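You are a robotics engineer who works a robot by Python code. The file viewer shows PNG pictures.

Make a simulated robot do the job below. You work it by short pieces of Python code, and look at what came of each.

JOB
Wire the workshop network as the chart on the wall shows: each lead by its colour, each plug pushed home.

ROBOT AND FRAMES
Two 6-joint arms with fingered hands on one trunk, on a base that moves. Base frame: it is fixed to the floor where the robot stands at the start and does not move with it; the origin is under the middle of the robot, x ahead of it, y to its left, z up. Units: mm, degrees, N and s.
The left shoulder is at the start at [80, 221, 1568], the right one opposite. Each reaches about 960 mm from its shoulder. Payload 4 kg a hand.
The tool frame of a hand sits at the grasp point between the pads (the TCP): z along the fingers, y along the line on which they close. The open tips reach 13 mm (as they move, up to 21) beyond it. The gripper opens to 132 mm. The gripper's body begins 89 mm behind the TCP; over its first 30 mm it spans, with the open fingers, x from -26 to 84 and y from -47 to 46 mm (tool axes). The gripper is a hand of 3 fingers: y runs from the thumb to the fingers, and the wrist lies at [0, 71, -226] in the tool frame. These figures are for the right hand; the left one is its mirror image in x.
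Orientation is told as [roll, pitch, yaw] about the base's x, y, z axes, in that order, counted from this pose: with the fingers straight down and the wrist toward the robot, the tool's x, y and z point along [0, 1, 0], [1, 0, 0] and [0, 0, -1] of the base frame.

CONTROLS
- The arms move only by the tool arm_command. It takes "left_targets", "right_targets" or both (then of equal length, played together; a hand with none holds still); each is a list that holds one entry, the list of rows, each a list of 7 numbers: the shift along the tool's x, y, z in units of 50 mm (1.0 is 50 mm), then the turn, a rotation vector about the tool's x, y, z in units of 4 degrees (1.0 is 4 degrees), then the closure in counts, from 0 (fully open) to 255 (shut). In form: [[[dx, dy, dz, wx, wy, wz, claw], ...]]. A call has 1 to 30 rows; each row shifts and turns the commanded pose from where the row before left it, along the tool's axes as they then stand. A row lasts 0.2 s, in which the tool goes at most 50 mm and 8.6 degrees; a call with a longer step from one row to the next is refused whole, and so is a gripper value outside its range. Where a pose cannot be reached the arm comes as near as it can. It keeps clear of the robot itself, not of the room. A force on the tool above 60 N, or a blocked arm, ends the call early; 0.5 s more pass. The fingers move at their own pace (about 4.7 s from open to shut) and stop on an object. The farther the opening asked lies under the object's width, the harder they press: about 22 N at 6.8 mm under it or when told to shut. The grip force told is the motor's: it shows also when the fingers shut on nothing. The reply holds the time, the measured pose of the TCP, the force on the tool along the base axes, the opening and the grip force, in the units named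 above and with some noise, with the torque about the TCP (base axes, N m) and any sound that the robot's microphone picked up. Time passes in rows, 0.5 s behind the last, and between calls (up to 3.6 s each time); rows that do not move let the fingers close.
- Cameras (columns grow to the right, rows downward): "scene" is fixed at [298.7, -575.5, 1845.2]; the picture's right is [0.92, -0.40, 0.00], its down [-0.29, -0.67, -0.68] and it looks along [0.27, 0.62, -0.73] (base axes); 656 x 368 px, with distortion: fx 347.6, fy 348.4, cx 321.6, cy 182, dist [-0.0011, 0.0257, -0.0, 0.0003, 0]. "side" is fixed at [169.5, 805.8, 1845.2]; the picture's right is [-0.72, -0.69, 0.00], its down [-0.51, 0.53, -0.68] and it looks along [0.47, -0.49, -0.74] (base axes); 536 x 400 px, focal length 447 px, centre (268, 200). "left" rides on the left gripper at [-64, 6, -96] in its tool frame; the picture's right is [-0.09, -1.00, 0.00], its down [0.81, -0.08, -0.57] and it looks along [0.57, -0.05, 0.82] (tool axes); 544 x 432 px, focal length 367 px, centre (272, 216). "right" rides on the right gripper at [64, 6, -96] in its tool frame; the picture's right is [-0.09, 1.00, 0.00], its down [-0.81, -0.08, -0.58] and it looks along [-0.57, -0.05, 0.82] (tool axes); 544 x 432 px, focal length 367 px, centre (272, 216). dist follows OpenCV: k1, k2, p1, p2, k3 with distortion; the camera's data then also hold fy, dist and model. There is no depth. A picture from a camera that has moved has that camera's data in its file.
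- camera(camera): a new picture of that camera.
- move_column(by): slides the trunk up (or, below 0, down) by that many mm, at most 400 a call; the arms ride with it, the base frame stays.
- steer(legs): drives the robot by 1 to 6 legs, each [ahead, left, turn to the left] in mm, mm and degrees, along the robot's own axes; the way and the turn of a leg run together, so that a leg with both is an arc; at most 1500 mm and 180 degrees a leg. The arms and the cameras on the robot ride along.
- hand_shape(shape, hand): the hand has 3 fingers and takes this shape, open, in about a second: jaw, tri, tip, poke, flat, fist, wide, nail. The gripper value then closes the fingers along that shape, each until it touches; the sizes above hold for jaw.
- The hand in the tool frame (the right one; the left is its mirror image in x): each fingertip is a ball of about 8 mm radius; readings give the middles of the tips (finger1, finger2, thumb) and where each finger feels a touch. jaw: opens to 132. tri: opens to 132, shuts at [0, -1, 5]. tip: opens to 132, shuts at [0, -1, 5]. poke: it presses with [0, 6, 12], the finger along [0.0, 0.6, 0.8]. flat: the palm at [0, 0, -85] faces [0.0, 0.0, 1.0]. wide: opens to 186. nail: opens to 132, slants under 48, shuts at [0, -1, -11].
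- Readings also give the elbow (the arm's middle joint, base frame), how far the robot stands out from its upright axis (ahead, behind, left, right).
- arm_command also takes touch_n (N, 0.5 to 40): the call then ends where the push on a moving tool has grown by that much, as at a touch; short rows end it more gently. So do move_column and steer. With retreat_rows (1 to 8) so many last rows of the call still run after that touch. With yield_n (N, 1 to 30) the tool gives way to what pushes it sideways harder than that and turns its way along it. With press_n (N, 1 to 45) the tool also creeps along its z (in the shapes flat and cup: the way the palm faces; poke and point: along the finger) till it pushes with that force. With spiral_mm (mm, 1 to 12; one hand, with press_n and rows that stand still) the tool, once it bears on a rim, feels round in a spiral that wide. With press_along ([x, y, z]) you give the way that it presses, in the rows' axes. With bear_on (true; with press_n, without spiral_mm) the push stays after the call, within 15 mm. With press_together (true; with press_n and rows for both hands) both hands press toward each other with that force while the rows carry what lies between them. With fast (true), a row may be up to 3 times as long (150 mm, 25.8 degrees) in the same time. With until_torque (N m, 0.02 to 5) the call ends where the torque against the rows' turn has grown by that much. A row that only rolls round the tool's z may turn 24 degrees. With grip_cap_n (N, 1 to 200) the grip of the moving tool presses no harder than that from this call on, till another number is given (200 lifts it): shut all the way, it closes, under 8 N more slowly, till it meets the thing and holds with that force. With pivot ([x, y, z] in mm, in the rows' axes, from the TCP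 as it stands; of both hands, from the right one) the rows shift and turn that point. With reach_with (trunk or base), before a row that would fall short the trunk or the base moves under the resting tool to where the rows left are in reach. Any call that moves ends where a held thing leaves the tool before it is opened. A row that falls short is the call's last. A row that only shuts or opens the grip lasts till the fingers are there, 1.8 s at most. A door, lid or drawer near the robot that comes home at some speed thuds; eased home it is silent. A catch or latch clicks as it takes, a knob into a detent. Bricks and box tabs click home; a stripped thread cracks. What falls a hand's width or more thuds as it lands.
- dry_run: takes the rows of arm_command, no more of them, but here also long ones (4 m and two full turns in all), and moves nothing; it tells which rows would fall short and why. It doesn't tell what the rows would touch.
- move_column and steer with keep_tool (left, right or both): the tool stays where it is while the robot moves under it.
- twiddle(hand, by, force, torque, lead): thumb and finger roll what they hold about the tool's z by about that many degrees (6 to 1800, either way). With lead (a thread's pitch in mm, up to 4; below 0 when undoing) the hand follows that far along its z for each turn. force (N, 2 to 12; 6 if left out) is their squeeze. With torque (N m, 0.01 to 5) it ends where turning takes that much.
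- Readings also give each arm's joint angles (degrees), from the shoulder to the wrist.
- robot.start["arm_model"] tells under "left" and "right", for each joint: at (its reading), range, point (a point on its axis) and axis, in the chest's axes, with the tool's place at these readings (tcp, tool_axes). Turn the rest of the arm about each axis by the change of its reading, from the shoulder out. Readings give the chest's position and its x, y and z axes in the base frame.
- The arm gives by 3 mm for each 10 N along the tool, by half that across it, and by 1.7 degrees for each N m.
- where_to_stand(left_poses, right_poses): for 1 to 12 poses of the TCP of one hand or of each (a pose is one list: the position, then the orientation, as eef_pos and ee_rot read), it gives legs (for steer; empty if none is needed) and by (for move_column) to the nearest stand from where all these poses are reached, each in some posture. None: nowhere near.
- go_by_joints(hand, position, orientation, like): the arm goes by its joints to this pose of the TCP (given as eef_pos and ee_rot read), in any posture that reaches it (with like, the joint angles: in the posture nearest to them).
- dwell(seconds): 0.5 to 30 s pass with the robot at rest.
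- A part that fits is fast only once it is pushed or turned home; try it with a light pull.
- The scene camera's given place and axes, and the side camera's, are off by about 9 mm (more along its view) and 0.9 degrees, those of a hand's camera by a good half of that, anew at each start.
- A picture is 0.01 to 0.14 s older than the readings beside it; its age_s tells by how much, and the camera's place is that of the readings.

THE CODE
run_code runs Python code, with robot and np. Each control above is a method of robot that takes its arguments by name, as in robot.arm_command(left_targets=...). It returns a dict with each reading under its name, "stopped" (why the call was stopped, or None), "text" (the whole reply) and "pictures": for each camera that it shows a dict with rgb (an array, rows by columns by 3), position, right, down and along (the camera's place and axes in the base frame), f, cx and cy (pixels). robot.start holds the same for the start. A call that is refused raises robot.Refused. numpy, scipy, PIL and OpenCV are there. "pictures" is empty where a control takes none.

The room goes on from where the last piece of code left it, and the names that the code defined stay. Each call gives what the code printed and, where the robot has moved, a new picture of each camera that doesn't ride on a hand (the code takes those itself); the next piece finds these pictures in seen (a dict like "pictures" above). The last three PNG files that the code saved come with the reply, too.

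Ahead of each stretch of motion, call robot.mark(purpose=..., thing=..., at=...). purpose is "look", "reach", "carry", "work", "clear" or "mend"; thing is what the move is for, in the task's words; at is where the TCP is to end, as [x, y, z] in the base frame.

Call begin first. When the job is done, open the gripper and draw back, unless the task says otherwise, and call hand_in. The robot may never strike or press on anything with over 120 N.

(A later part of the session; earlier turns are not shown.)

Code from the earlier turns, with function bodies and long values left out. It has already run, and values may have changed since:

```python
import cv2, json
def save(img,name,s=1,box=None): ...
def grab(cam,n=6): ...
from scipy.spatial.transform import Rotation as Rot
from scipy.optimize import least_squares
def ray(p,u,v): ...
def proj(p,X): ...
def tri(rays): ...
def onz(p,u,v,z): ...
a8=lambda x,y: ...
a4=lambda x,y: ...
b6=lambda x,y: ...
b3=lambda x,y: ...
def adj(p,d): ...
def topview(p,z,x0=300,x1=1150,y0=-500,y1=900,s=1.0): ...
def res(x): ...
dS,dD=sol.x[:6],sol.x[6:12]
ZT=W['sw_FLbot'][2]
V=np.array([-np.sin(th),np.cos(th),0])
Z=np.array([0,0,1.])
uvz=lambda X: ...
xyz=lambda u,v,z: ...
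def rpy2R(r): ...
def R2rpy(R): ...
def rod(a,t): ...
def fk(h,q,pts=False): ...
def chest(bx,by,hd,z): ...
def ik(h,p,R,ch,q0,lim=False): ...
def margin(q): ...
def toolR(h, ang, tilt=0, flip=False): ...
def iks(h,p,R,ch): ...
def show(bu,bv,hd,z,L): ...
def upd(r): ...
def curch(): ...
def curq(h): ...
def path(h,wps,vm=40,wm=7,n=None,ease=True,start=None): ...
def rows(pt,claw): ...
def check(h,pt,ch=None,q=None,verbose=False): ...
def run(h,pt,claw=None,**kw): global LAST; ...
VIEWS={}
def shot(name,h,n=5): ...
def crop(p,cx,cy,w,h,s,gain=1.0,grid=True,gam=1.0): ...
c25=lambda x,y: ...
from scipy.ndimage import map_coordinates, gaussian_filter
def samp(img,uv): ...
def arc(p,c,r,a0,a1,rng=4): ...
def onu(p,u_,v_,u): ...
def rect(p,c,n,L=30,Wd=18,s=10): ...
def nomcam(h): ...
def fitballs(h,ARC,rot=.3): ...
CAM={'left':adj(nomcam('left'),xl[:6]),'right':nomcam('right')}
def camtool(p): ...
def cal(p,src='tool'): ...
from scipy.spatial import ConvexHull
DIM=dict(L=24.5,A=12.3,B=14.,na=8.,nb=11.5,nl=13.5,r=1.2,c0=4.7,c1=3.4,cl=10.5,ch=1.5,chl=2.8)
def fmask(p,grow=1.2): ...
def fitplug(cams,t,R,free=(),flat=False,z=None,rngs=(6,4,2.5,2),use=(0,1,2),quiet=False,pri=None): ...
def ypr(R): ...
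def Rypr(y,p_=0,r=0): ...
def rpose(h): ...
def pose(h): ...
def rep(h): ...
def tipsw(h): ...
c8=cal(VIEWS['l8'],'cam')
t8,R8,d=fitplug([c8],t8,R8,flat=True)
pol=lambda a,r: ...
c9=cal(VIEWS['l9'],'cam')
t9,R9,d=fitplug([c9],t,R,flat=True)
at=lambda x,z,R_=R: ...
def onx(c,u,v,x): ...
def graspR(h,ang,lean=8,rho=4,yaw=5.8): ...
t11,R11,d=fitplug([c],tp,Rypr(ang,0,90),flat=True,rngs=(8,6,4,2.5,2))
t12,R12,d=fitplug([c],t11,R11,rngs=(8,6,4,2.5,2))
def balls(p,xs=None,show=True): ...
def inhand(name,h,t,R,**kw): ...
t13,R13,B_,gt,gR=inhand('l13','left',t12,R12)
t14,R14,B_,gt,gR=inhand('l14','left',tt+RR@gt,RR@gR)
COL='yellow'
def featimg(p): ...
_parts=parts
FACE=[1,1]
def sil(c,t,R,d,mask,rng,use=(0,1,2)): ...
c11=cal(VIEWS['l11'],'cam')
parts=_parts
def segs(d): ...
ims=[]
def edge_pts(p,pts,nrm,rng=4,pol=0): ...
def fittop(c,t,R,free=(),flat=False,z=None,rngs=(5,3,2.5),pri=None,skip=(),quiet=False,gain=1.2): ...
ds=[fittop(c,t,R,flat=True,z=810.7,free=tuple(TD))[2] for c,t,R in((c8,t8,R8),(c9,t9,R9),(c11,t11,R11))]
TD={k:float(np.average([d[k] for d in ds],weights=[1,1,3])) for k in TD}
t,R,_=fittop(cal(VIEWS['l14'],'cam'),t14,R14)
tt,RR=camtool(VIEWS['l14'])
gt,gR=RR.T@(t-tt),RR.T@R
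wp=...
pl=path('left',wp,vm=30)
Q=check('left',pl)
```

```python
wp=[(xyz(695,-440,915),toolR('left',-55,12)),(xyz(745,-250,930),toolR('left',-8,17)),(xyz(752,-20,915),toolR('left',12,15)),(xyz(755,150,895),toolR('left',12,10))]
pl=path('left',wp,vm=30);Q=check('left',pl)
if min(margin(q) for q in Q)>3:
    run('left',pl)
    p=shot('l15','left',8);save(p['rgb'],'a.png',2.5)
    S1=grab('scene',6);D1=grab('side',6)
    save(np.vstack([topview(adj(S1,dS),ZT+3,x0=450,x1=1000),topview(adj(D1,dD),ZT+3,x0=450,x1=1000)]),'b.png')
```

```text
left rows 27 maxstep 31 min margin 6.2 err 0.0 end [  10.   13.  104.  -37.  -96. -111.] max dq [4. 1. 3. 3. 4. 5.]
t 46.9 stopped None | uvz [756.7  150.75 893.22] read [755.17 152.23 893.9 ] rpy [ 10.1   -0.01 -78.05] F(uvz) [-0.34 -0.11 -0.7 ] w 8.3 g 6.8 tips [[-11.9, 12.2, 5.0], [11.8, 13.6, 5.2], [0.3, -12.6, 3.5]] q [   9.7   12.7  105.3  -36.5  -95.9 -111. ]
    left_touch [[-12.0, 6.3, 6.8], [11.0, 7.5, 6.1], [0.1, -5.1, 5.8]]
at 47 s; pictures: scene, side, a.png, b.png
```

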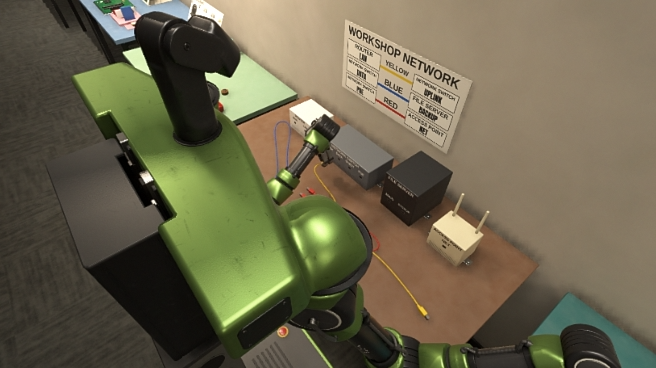

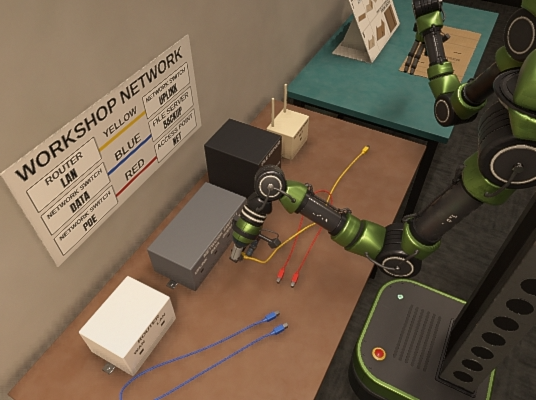

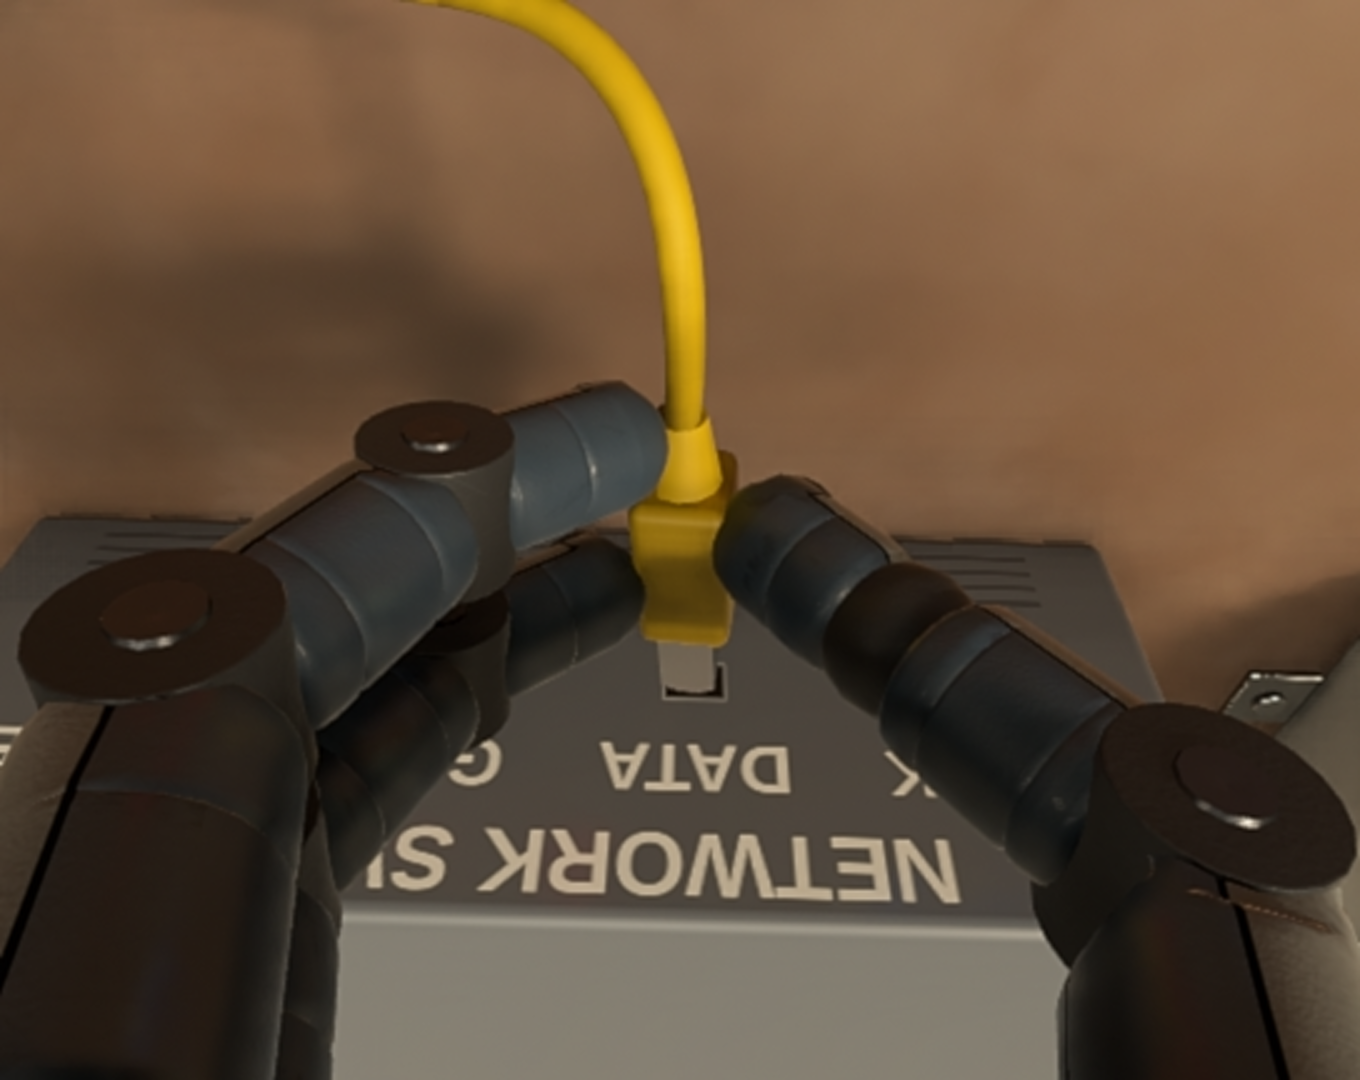

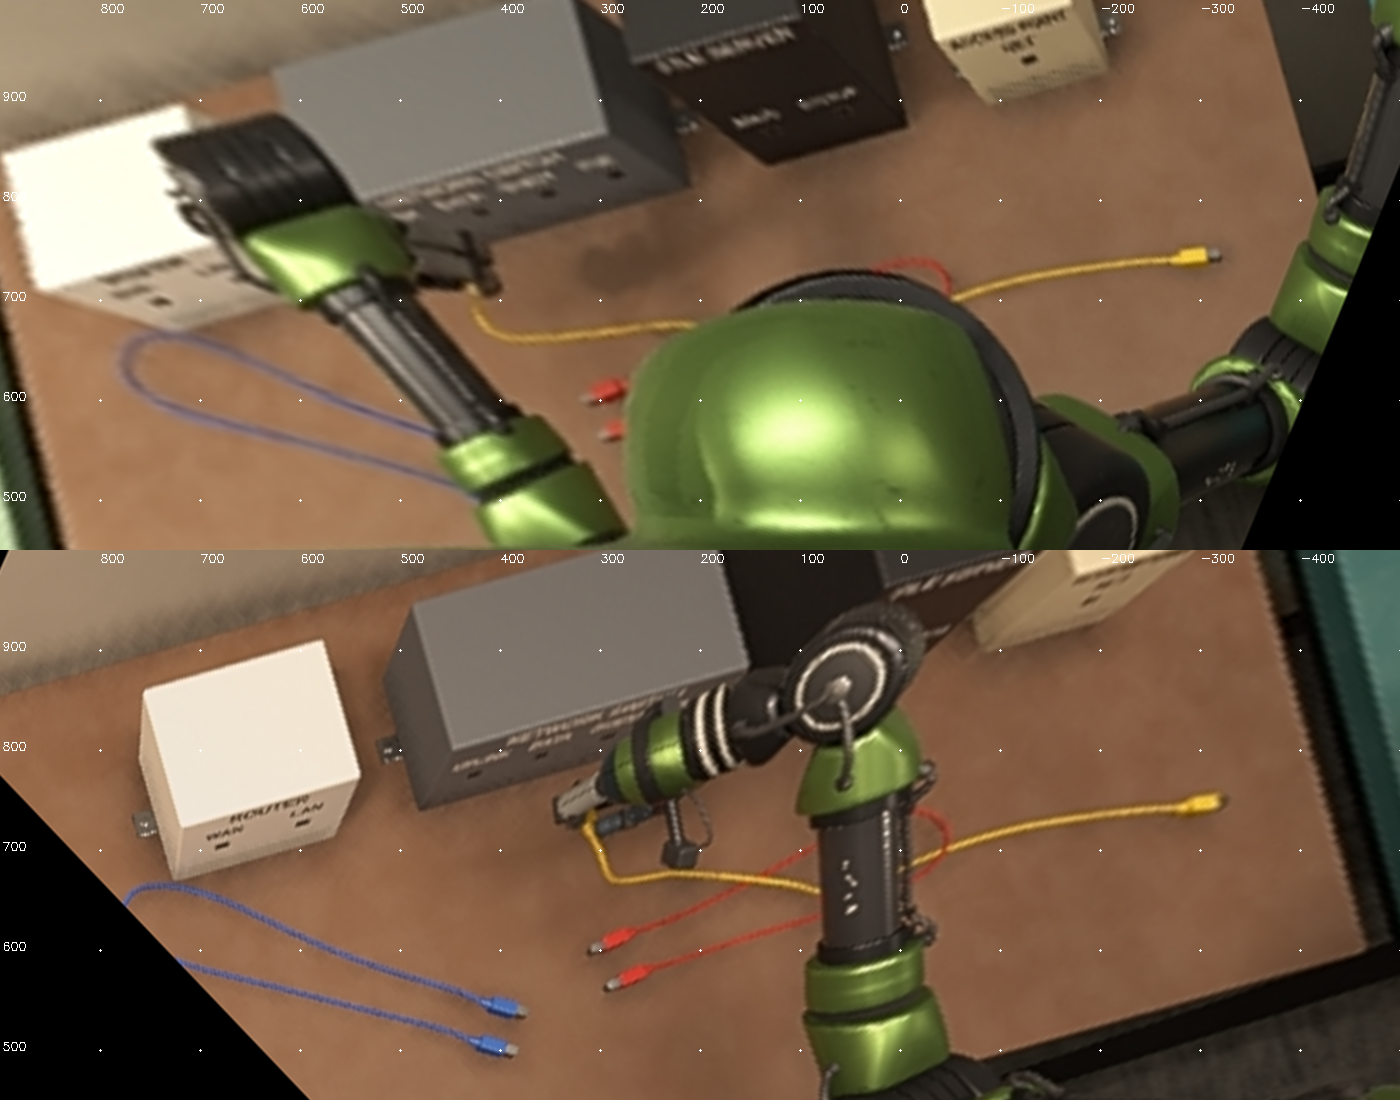

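```python
c=CAM['left']
o1,d1=ray(c,212,148.6);o2,d2=ray(c,206.5,210.8);print('corner',tri([(o1,d1),(o2-[23.9,0.3,1.3],d2)]))
o1,d1=ray(c,193.5,153.3);o2,d2=ray(c,192.5,216);print('lip',tri([(o1,d1),(o2-[23.9,0.3,1.3],d2)]))
c15=cal(VIEWS['l15'],'cam')
save(crop(c15,275,235,90,110,11,2.2),'a.png')
print([uvz(onz(c15,*q,803.6)) for q in[(18,207),(436,218)]])
save(crop(VIEWS['l12'],280,195,150,100,10,2.2),'b.png')
S1=grab('scene',16);save(crop(S1,420,310,40,40,20,1.4),'c.png')
```

```text
corner (array([-18.47,  21.39,  10.01]), [0.9585098803471401, 0.9585098803471448])
lip (array([-17.33,  26.22,   8.08]), [0.5598384592658879, 0.5598384592658859])
[array([842.16, -14.06, 803.6 ]), array([842.42, 256.39, 803.6 ])]
at 47 s; pictures: a.png, b.png, c.png
```

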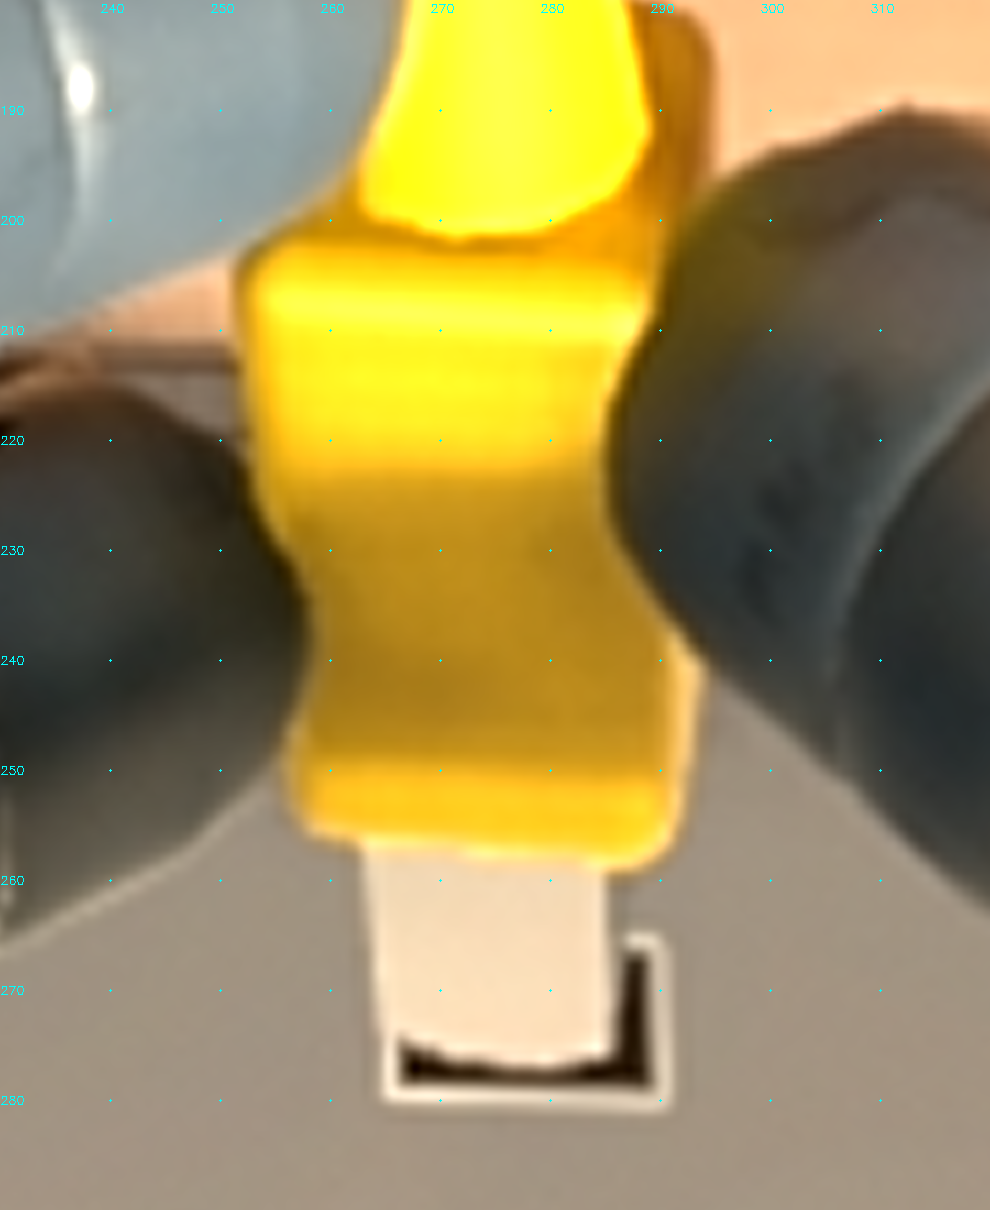

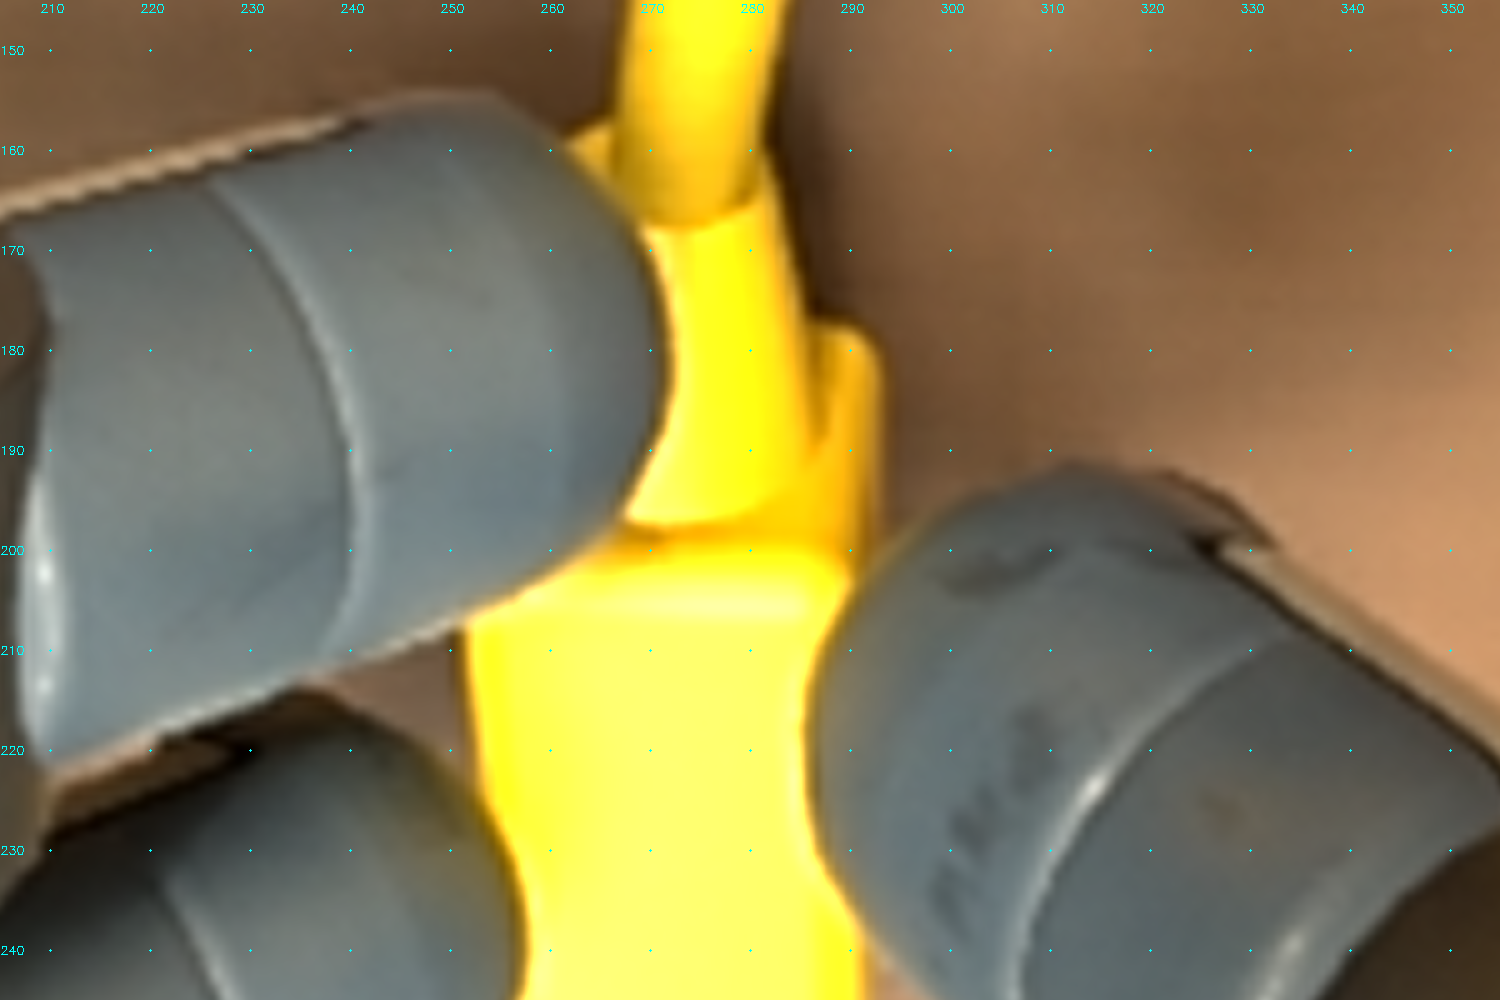

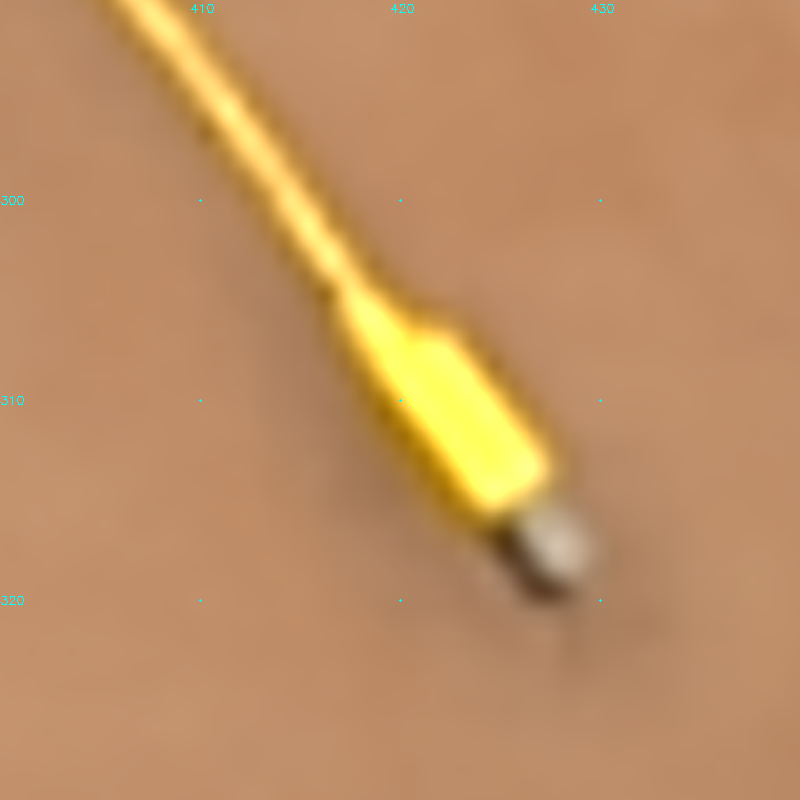

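```python
c14=cal(VIEWS['l14'],'cam');tt,RR=camtool(VIEWS['l14'])
t,R,_=fittop(c14,t14,R14,skip=(3,));gt,gR=RR.T@(t-tt),RR.T@R;im1=fittop.im
tt,RR=camtool(VIEWS['l15'])
t,R,_=fittop(c15,tt+RR@gt,RR@gR,skip=(3,),gain=1.6);save(np.hstack([im1,fittop.im]),'b.png')
print(gt,RR.T@(t-tt),gR,RR.T@R)
B_=balls(VIEWS['l14'])
Rp=Rypr(15.7,0,90+31);Rt=Rp@gR.T
low=(B_[:2]@Rt.T)[:,2].min()-7.9
body=(gt+parts(DIM)[0]@gR.T)@Rt.T
print('lowest ball',(B_@Rt.T)[:,2]-7.9,'plug',body[:,2].min(),R2rpy(Rt))
g=xyz(762,222,803.6-min(low,body[:,2].min()))
pl=path('left',[(g+Z*25-V*8,Rt),(g+Z*4,Rt)],vm=22,wm=6)
pl+= [(g+Z*(4-i),Rt) for i in range(1,9)]
check('left',pl)
```

```text
plug uvz [ 665.05 -521.34  862.74] ypr [-79.37  -2.53  97.83] {} res 0.16 sd [0.11 0.59 0.43 0.56 1.12 0.18]
plug uvz [776.74 150.86 885.28] ypr [19.2  -2.67 86.09] {} res 0.58 sd [0.98 0.42 0.81 2.84 1.1  0.24]
[17.49 -2.28 10.89] [18.28 -1.42 11.32] [[ 0.98  0.17  0.09]
 [-0.12  0.14  0.98]
 [ 0.16 -0.98  0.15]] [[ 0.98  0.12  0.13]
 [-0.13 -0.06  0.99]
 [ 0.13 -0.99 -0.05]]
lowest ball [-17.61 -17.23  -5.19] plug -16.093718901246987 [  6.22  22.97 -81.65]
left rows 15 maxstep 20 min margin 19.1 err 0.0 end [   8.   10.   88.  -59.  -76. -101.] max dq [1. 1. 4. 6. 4. 3.]
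at 47 s; pictures: b.png
```

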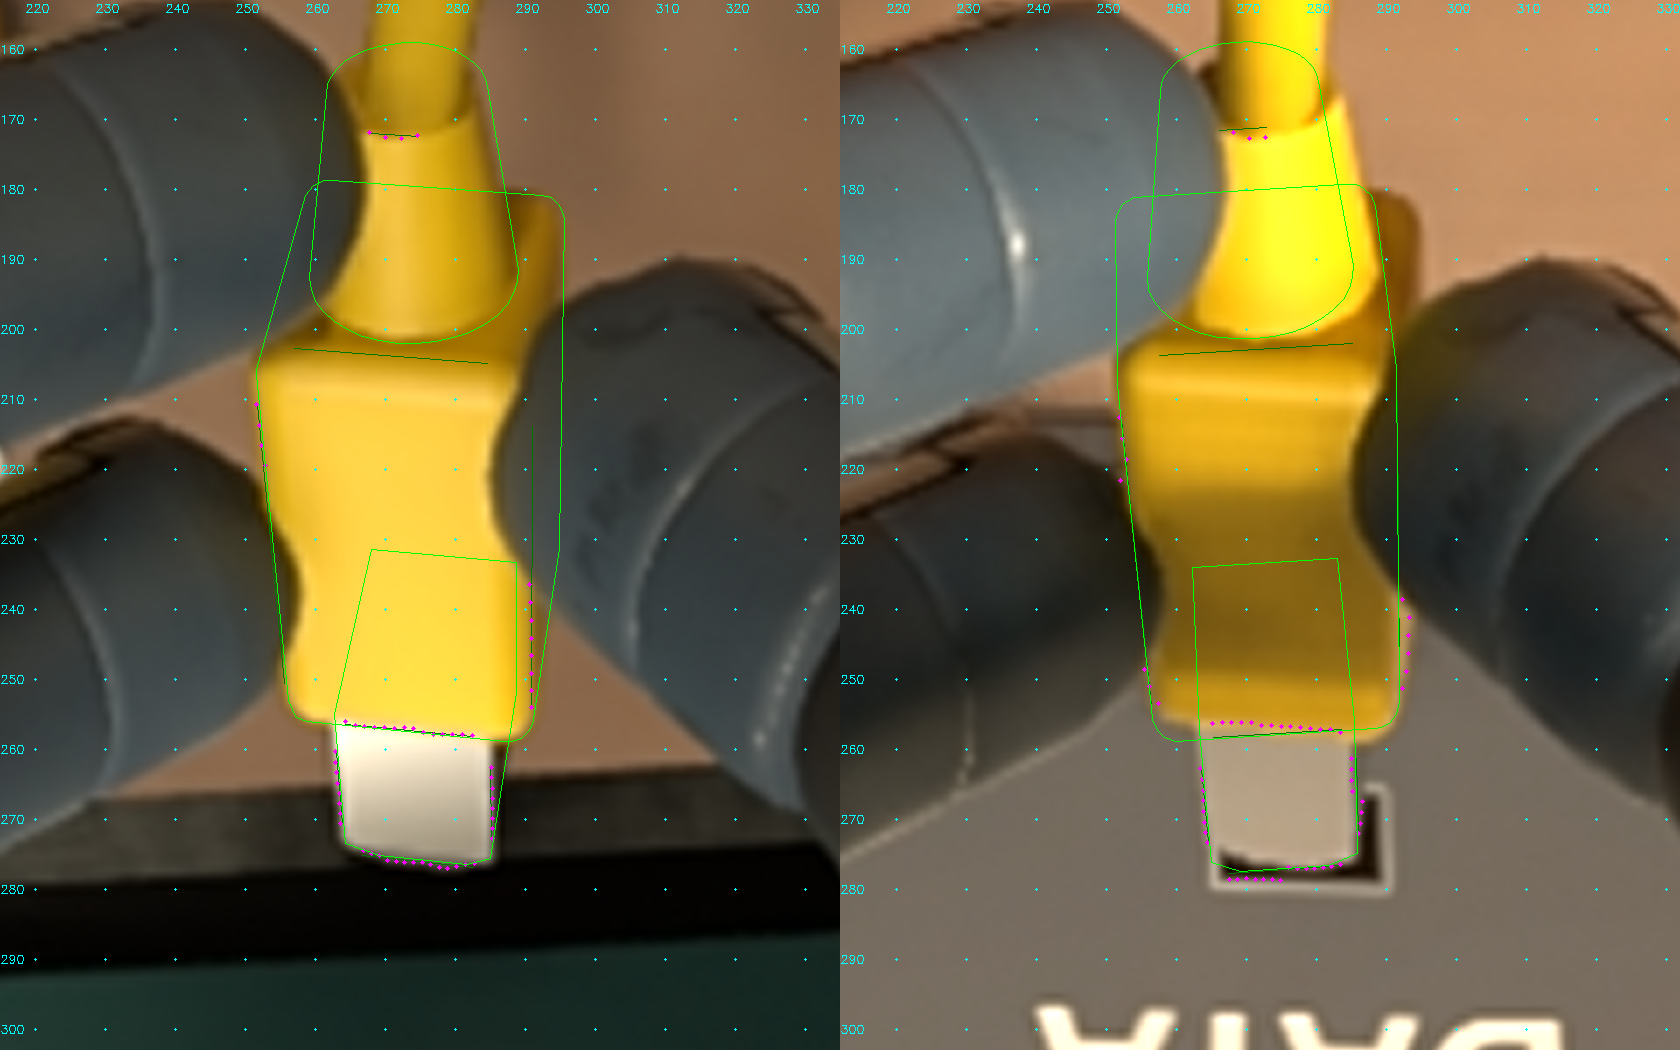

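```python
robot.mark(purpose='work',thing='yellow lead, first plug: roll it flat',at=[float(x) for x in g])
run('left',pl[:8])
p0,R0_=pose('left')
pt=[(p0-Z*i,R0_) for i in np.arange(0,9,1.)]
run('left',pt,touch_n=1.5)
p=shot('l16','left',8);save(p['rgb'],'a.png',2.5)
tt,RR=camtool(p);B_=balls(p);print(B_,[uvz(x) for x in tt+B_@RR.T])
```

```text
t 48.8 stopped None | uvz [761.4  221.4  827.23] read [759.48 223.   826.5 ] rpy [  6.2   23.11 -81.57] F(uvz) [-1.07 -0.11  0.2 ] w 8.3 g 7.3 tips [[-11.9, 12.2, 5.0], [11.8, 13.6, 5.2], [0.3, -12.6, 3.5]] q [   8.2    9.6   90.3  -59.3  -76.2 -102.2]
    left_touch [[-12.3, 5.6, 6.6], [10.9, 7.0, 5.8], [1.5, -5.0, 4.7]]
t 51.1 stopped stopped in row 8 (left hand): the force on the tool changed by as much as was asked; the commanded pose now lies on the row's line, as far along as the tool got | uvz [760.83 221.29 819.69] read [760.55 222.39 820.2 ] rpy [  6.08  23.11 -81.66] F(uvz) [-0.18  0.47 -0.3 ] w 8.3 g 6.8 tips [[-11.9, 12.2, 5.0], [11.8, 13.6, 5.2], [0.3, -12.6, 3.5]] q [   8.2    9.6   89.3  -59.5  -75.8 -101.3]
    left_touch [[-11.6, 5.5, 7.9], [10.6, 7.6, 5.6], [1.6, -4.7, 4.3]]
    stopped in row 8 (left hand) the force on the tool changed by as much as was asked; the commanded pose now lies on the row's line, as far along as the tool got
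[[-11.8   10.84   4.41]
 [ 12.1   12.18   5.38]
 [ -0.3  -11.42   2.47]] [array([748.67, 215.04, 810.25]), array([772.1 , 210.15, 811.17]), array([762.27, 232.67, 821.89])]
at 51 s; pictures: scene, side, a.png
```

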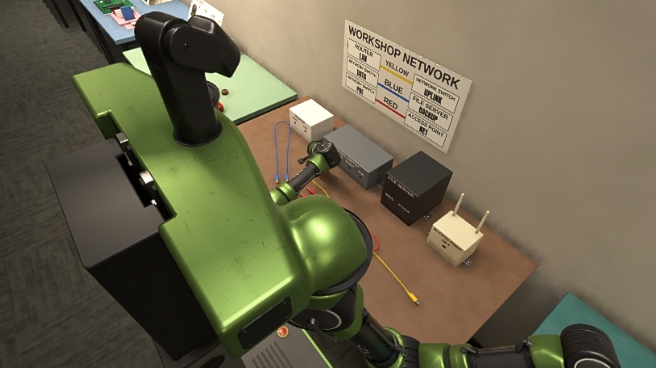

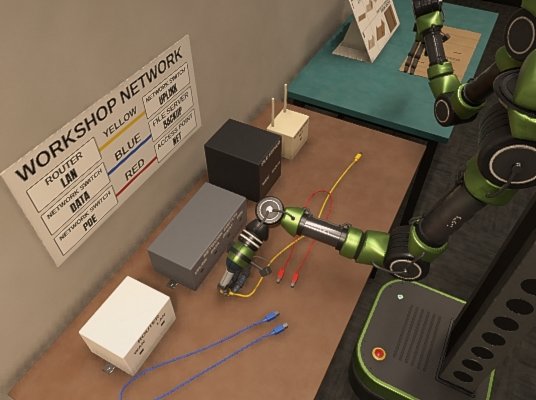

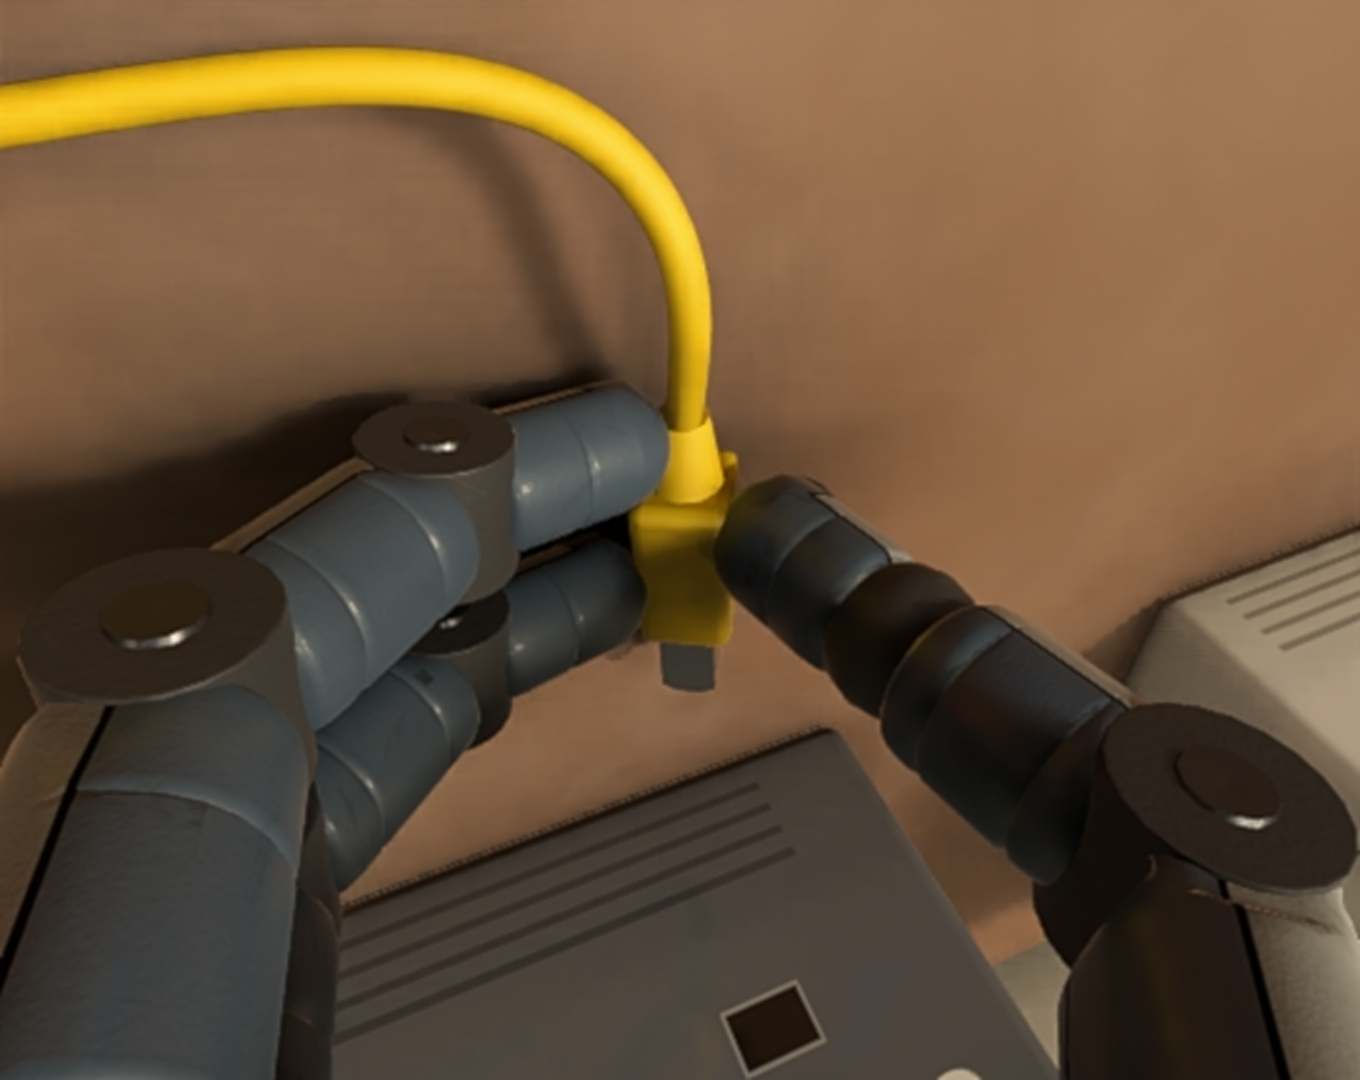

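```python
p0,R0_=pose('left')
pt=[(p0,R0_)]+[(p0-V*a+Z*b,R0_) for a,b in[(2.5,.8),(5.5,1.6),(8,1.9),(10.5,1.9),(13,1.9),(15,1.9)]]
run('left',pt,226)
p=shot('l17','left',8);save(p['rgb'],'a.png',2.5)
tt,RR=camtool(p);B_=balls(p);print(B_,[uvz(x) for x in tt+B_@RR.T]);save(crop(p,290,220,140,150,7,1.8),'b.png')
```

```text
t 52.7 stopped None | uvz [761.67 207.65 822.16] read [760.42 208.61 821.3 ] rpy [  6.24  23.22 -81.48] F(uvz) [ 0.37 -0.52  0.4 ] w 14.8 g 0.0 tips [[-11.3, 16.3, 5.7], [11.5, 15.8, 5.2], [0.2, -16.8, 3.6]] q [   6.3    9.3   89.9  -59.9  -77.5 -100.6]
[[-11.8   14.83   4.43]
 [ 12.1   15.     6.28]
 [ -0.3  -16.13   4.19]] [array([749.08, 197.76, 811.08]), array([772.8 , 194.31, 811.72]), array([763.88, 223.98, 824.66])]
at 53 s; pictures: scene, side, a.png, b.png
```

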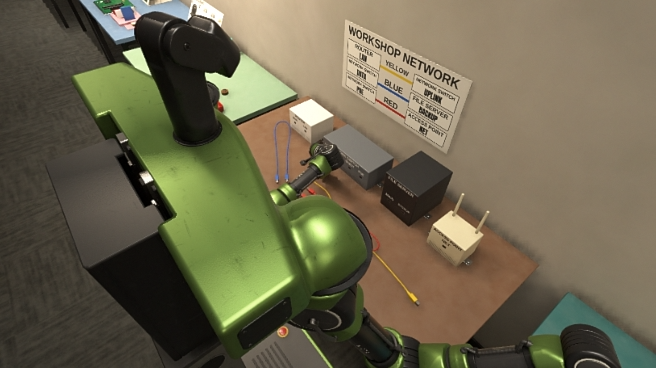

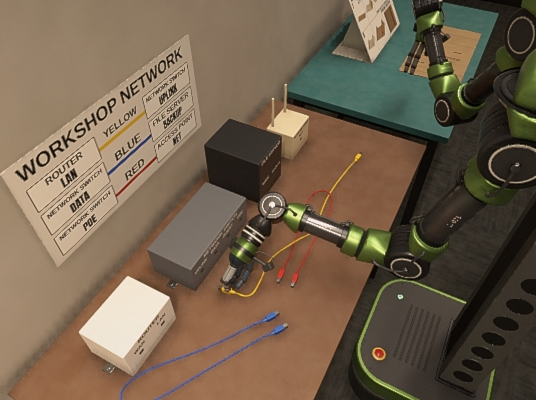

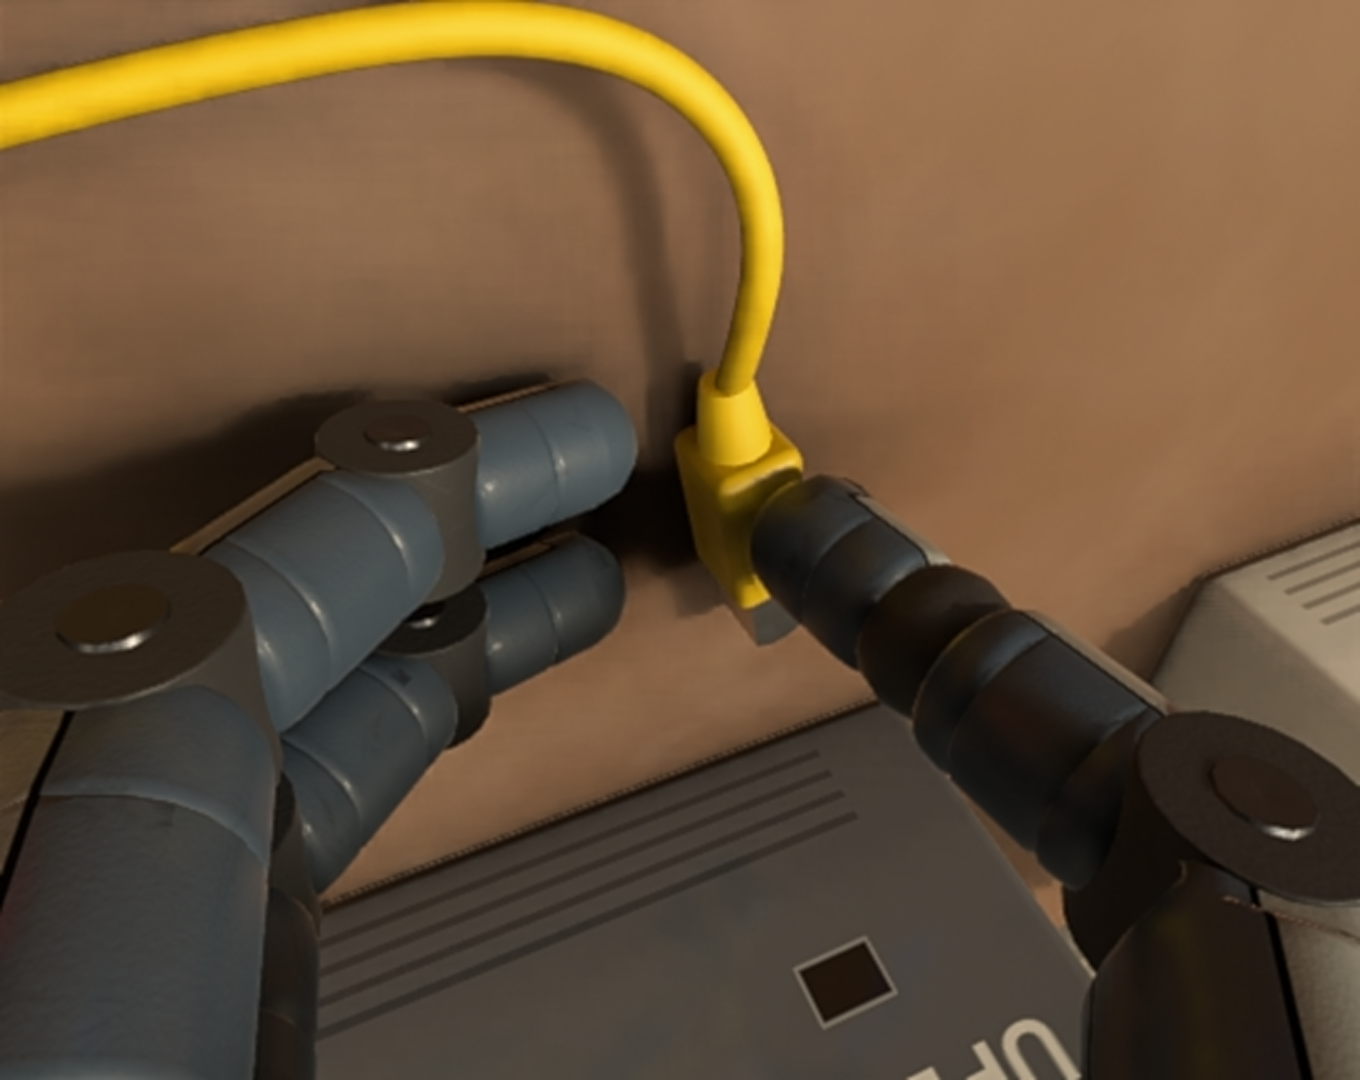

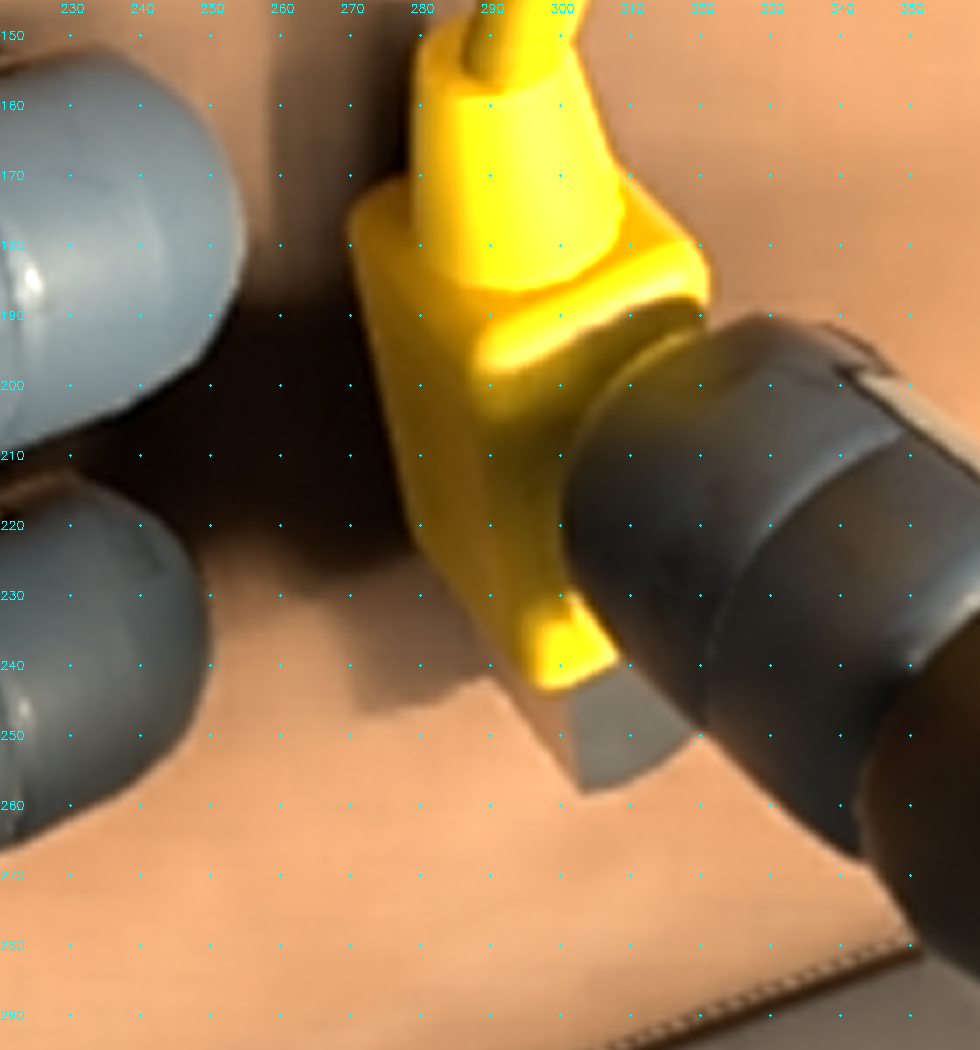

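```python
c17=cal(VIEWS['l17'],'cam')
ims=[]
for roll,hh in((90,14.1),(0,12.35)):
    z=802.8+hh
    a_=onz(c17,289,195,z-.4);b_=onz(c17,321,183,z-.4);f_=onz(c17,296.5,243.5,z-.4)
    print(uvz(a_),uvz(b_),uvz(f_),np.linalg.norm(a_-b_),np.linalg.norm(a_-f_))
    n=(f_-a_)/np.linalg.norm(f_-a_);ang=np.degrees(np.arctan2(n[1],n[0]))
    t=(a_+b_)/2+24.5*n;t[2]=802.8+hh/2
    t,R,d=fitplug([c17],t,Rypr(ang,0,roll),flat=True,rngs=(3,2.5),use=(0,2));ims.append(fitplug.im)
    if roll==90: t17,R17=t,R
save(np.hstack(ims),'a.png')
c16=cal(VIEWS['l16'],'cam')
save(np.hstack([crop(c16,310,408,56,48,12,2.5),crop(c17,338,392,56,48,12,2.5)]),'b.png')
```

```text
[757.66 215.22 816.5 ] [756.62 226.58 816.5 ] [782.29 218.28 816.5 ] 11.408947745338176 24.821738932270037
plug uvz [779.56 222.46 811.87] ypr [22.79 -0.   90.  ] {} med res 0.36 px n 109 sd [0.33 0.24 0.37 0.02 0.02 0.13]
[759.33 216.02 814.75] [758.27 227.62 814.75] [784.5  219.15 814.75] 11.657142754849293 25.361721397602533
plug uvz [782.05 224.42 810.54] ypr [25.09 -0.   -0.  ] {} med res 0.52 px n 111 sd [0.22 0.2  0.26 0.02 0.02 0.17]
at 53 s; pictures: a.png, b.png
```

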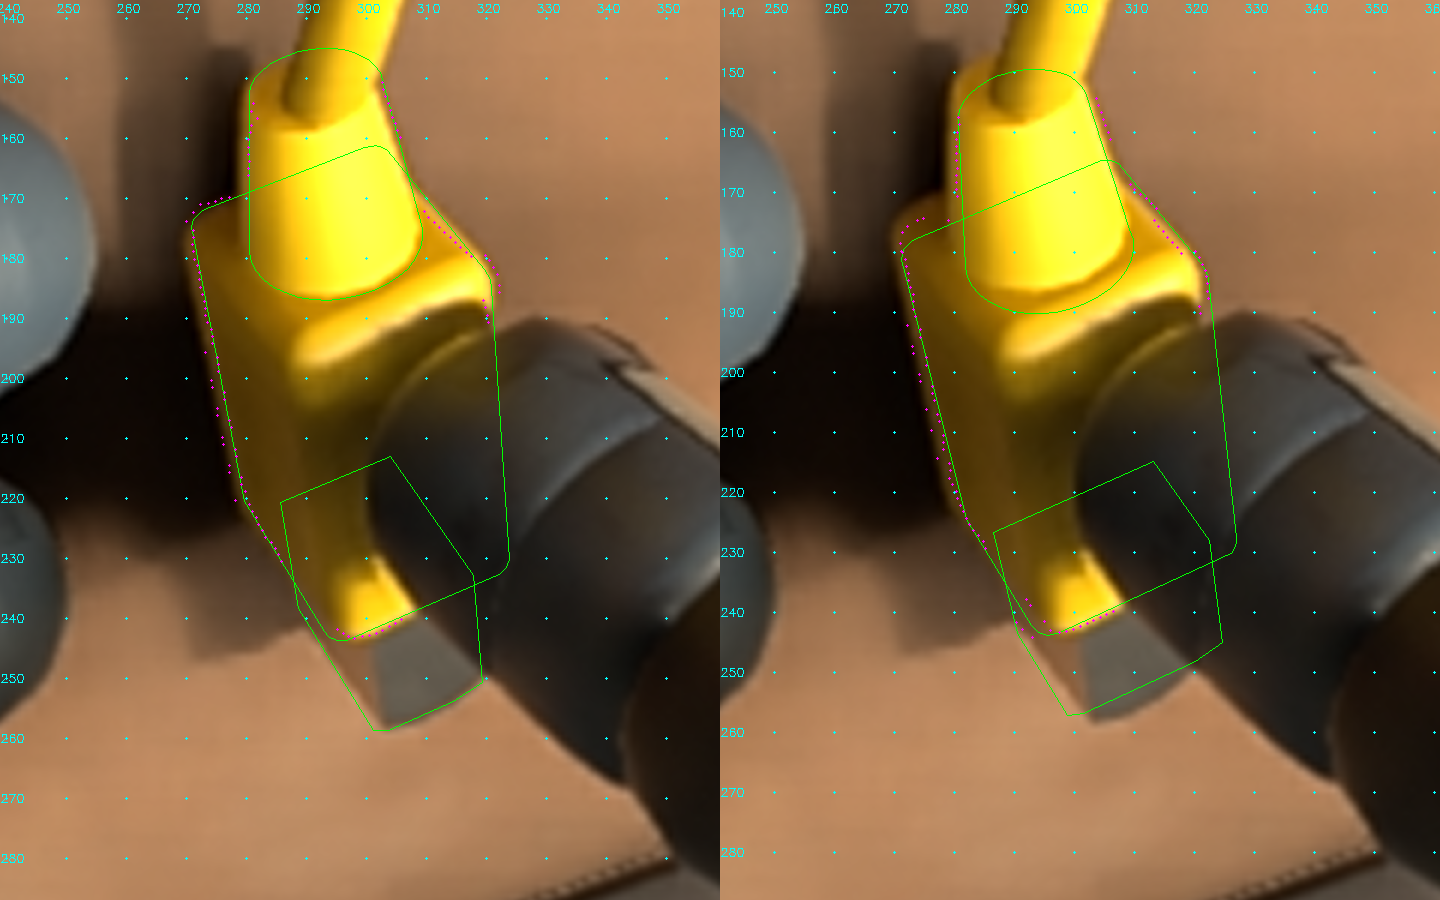

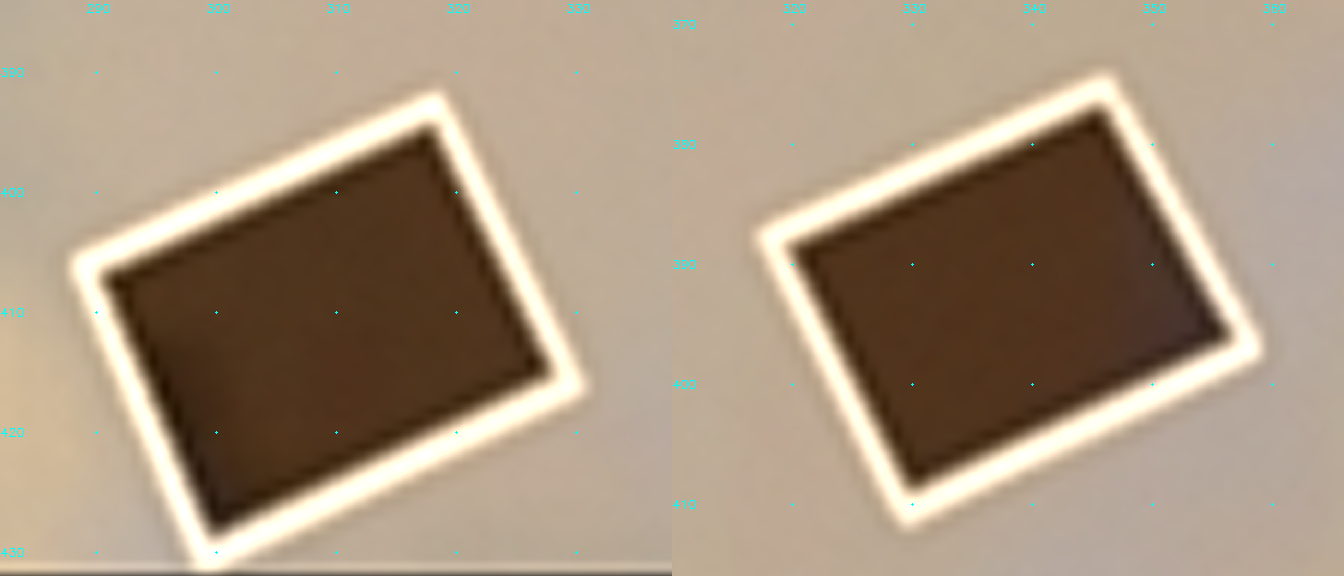

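```python
p0,R0_=pose('left');n=Rypr(22.8)[:,0];m=np.cross(Z,n)
th0=p0+R0_@B_[2]
piv=th0+4.0*m;piv[2]=802.6
pt=[(p0,R0_)]
for x,z,dr in[(-2.6,22.2,1.5),(-2.3,20.4,3.5),(-1.5,20.4,3.5),(0.5,20.6,3.5),(2.7,20.8,3.5),(5,20.7,3.5),(7.5,20.3,4),(10.2,19.6,5),(13,18.5,7),(15.6,17,10),(17.8,15.2,13)]:
    R=rod(n,np.radians(-dr))@R0_;pt.append((piv+x*m+z*Z-R@B_[2],R))
print([round((a+b@B_[0])[2],1) for a,b in pt])
robot.mark(purpose='mend',thing='yellow lead, first plug: roll it flat',at=[float(x) for x in pt[-1][0]])
run('left',pt[:8])
p=shot('l18','left',8);save(p['rgb'],'a.png',2.5)
tt,RR=camtool(p);B2=balls(p);print(B2,[uvz(x) for x in tt+B2@RR.T]);save(crop(p,290,220,140,150,7,1.8),'b.png')
```

```text
[np.float64(811.1), np.float64(811.9), np.float64(810.9), np.float64(810.9), np.float64(811.1), np.float64(811.3), np.float64(811.2), np.float64(811.0), np.float64(810.8), np.float64(810.6), np.float64(810.4), np.float64(810.0)]
t 54.4 stopped None | uvz [760.02 217.   820.53] read [758.28 218.36 820.7 ] rpy [  7.05  19.05 -81.16] F(uvz) [-0.28  0.49  1.1 ] w 14.8 g 0.1 tips [[-11.3, 16.3, 5.7], [11.5, 15.8, 5.2], [0.2, -16.8, 3.6]] q [   9.5    9.5   91.3  -54.5  -76.4 -103.5]
[[-11.8   14.75   4.69]
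 [ 12.1   15.03   6.36]
 [ -0.3  -16.06   3.97]] [array([747.43, 206.53, 810.03]), array([771.1 , 202.99, 811.14]), array([762.07, 233.39, 822.1 ])]
at 55 s; pictures: scene, side, a.png, b.png
```

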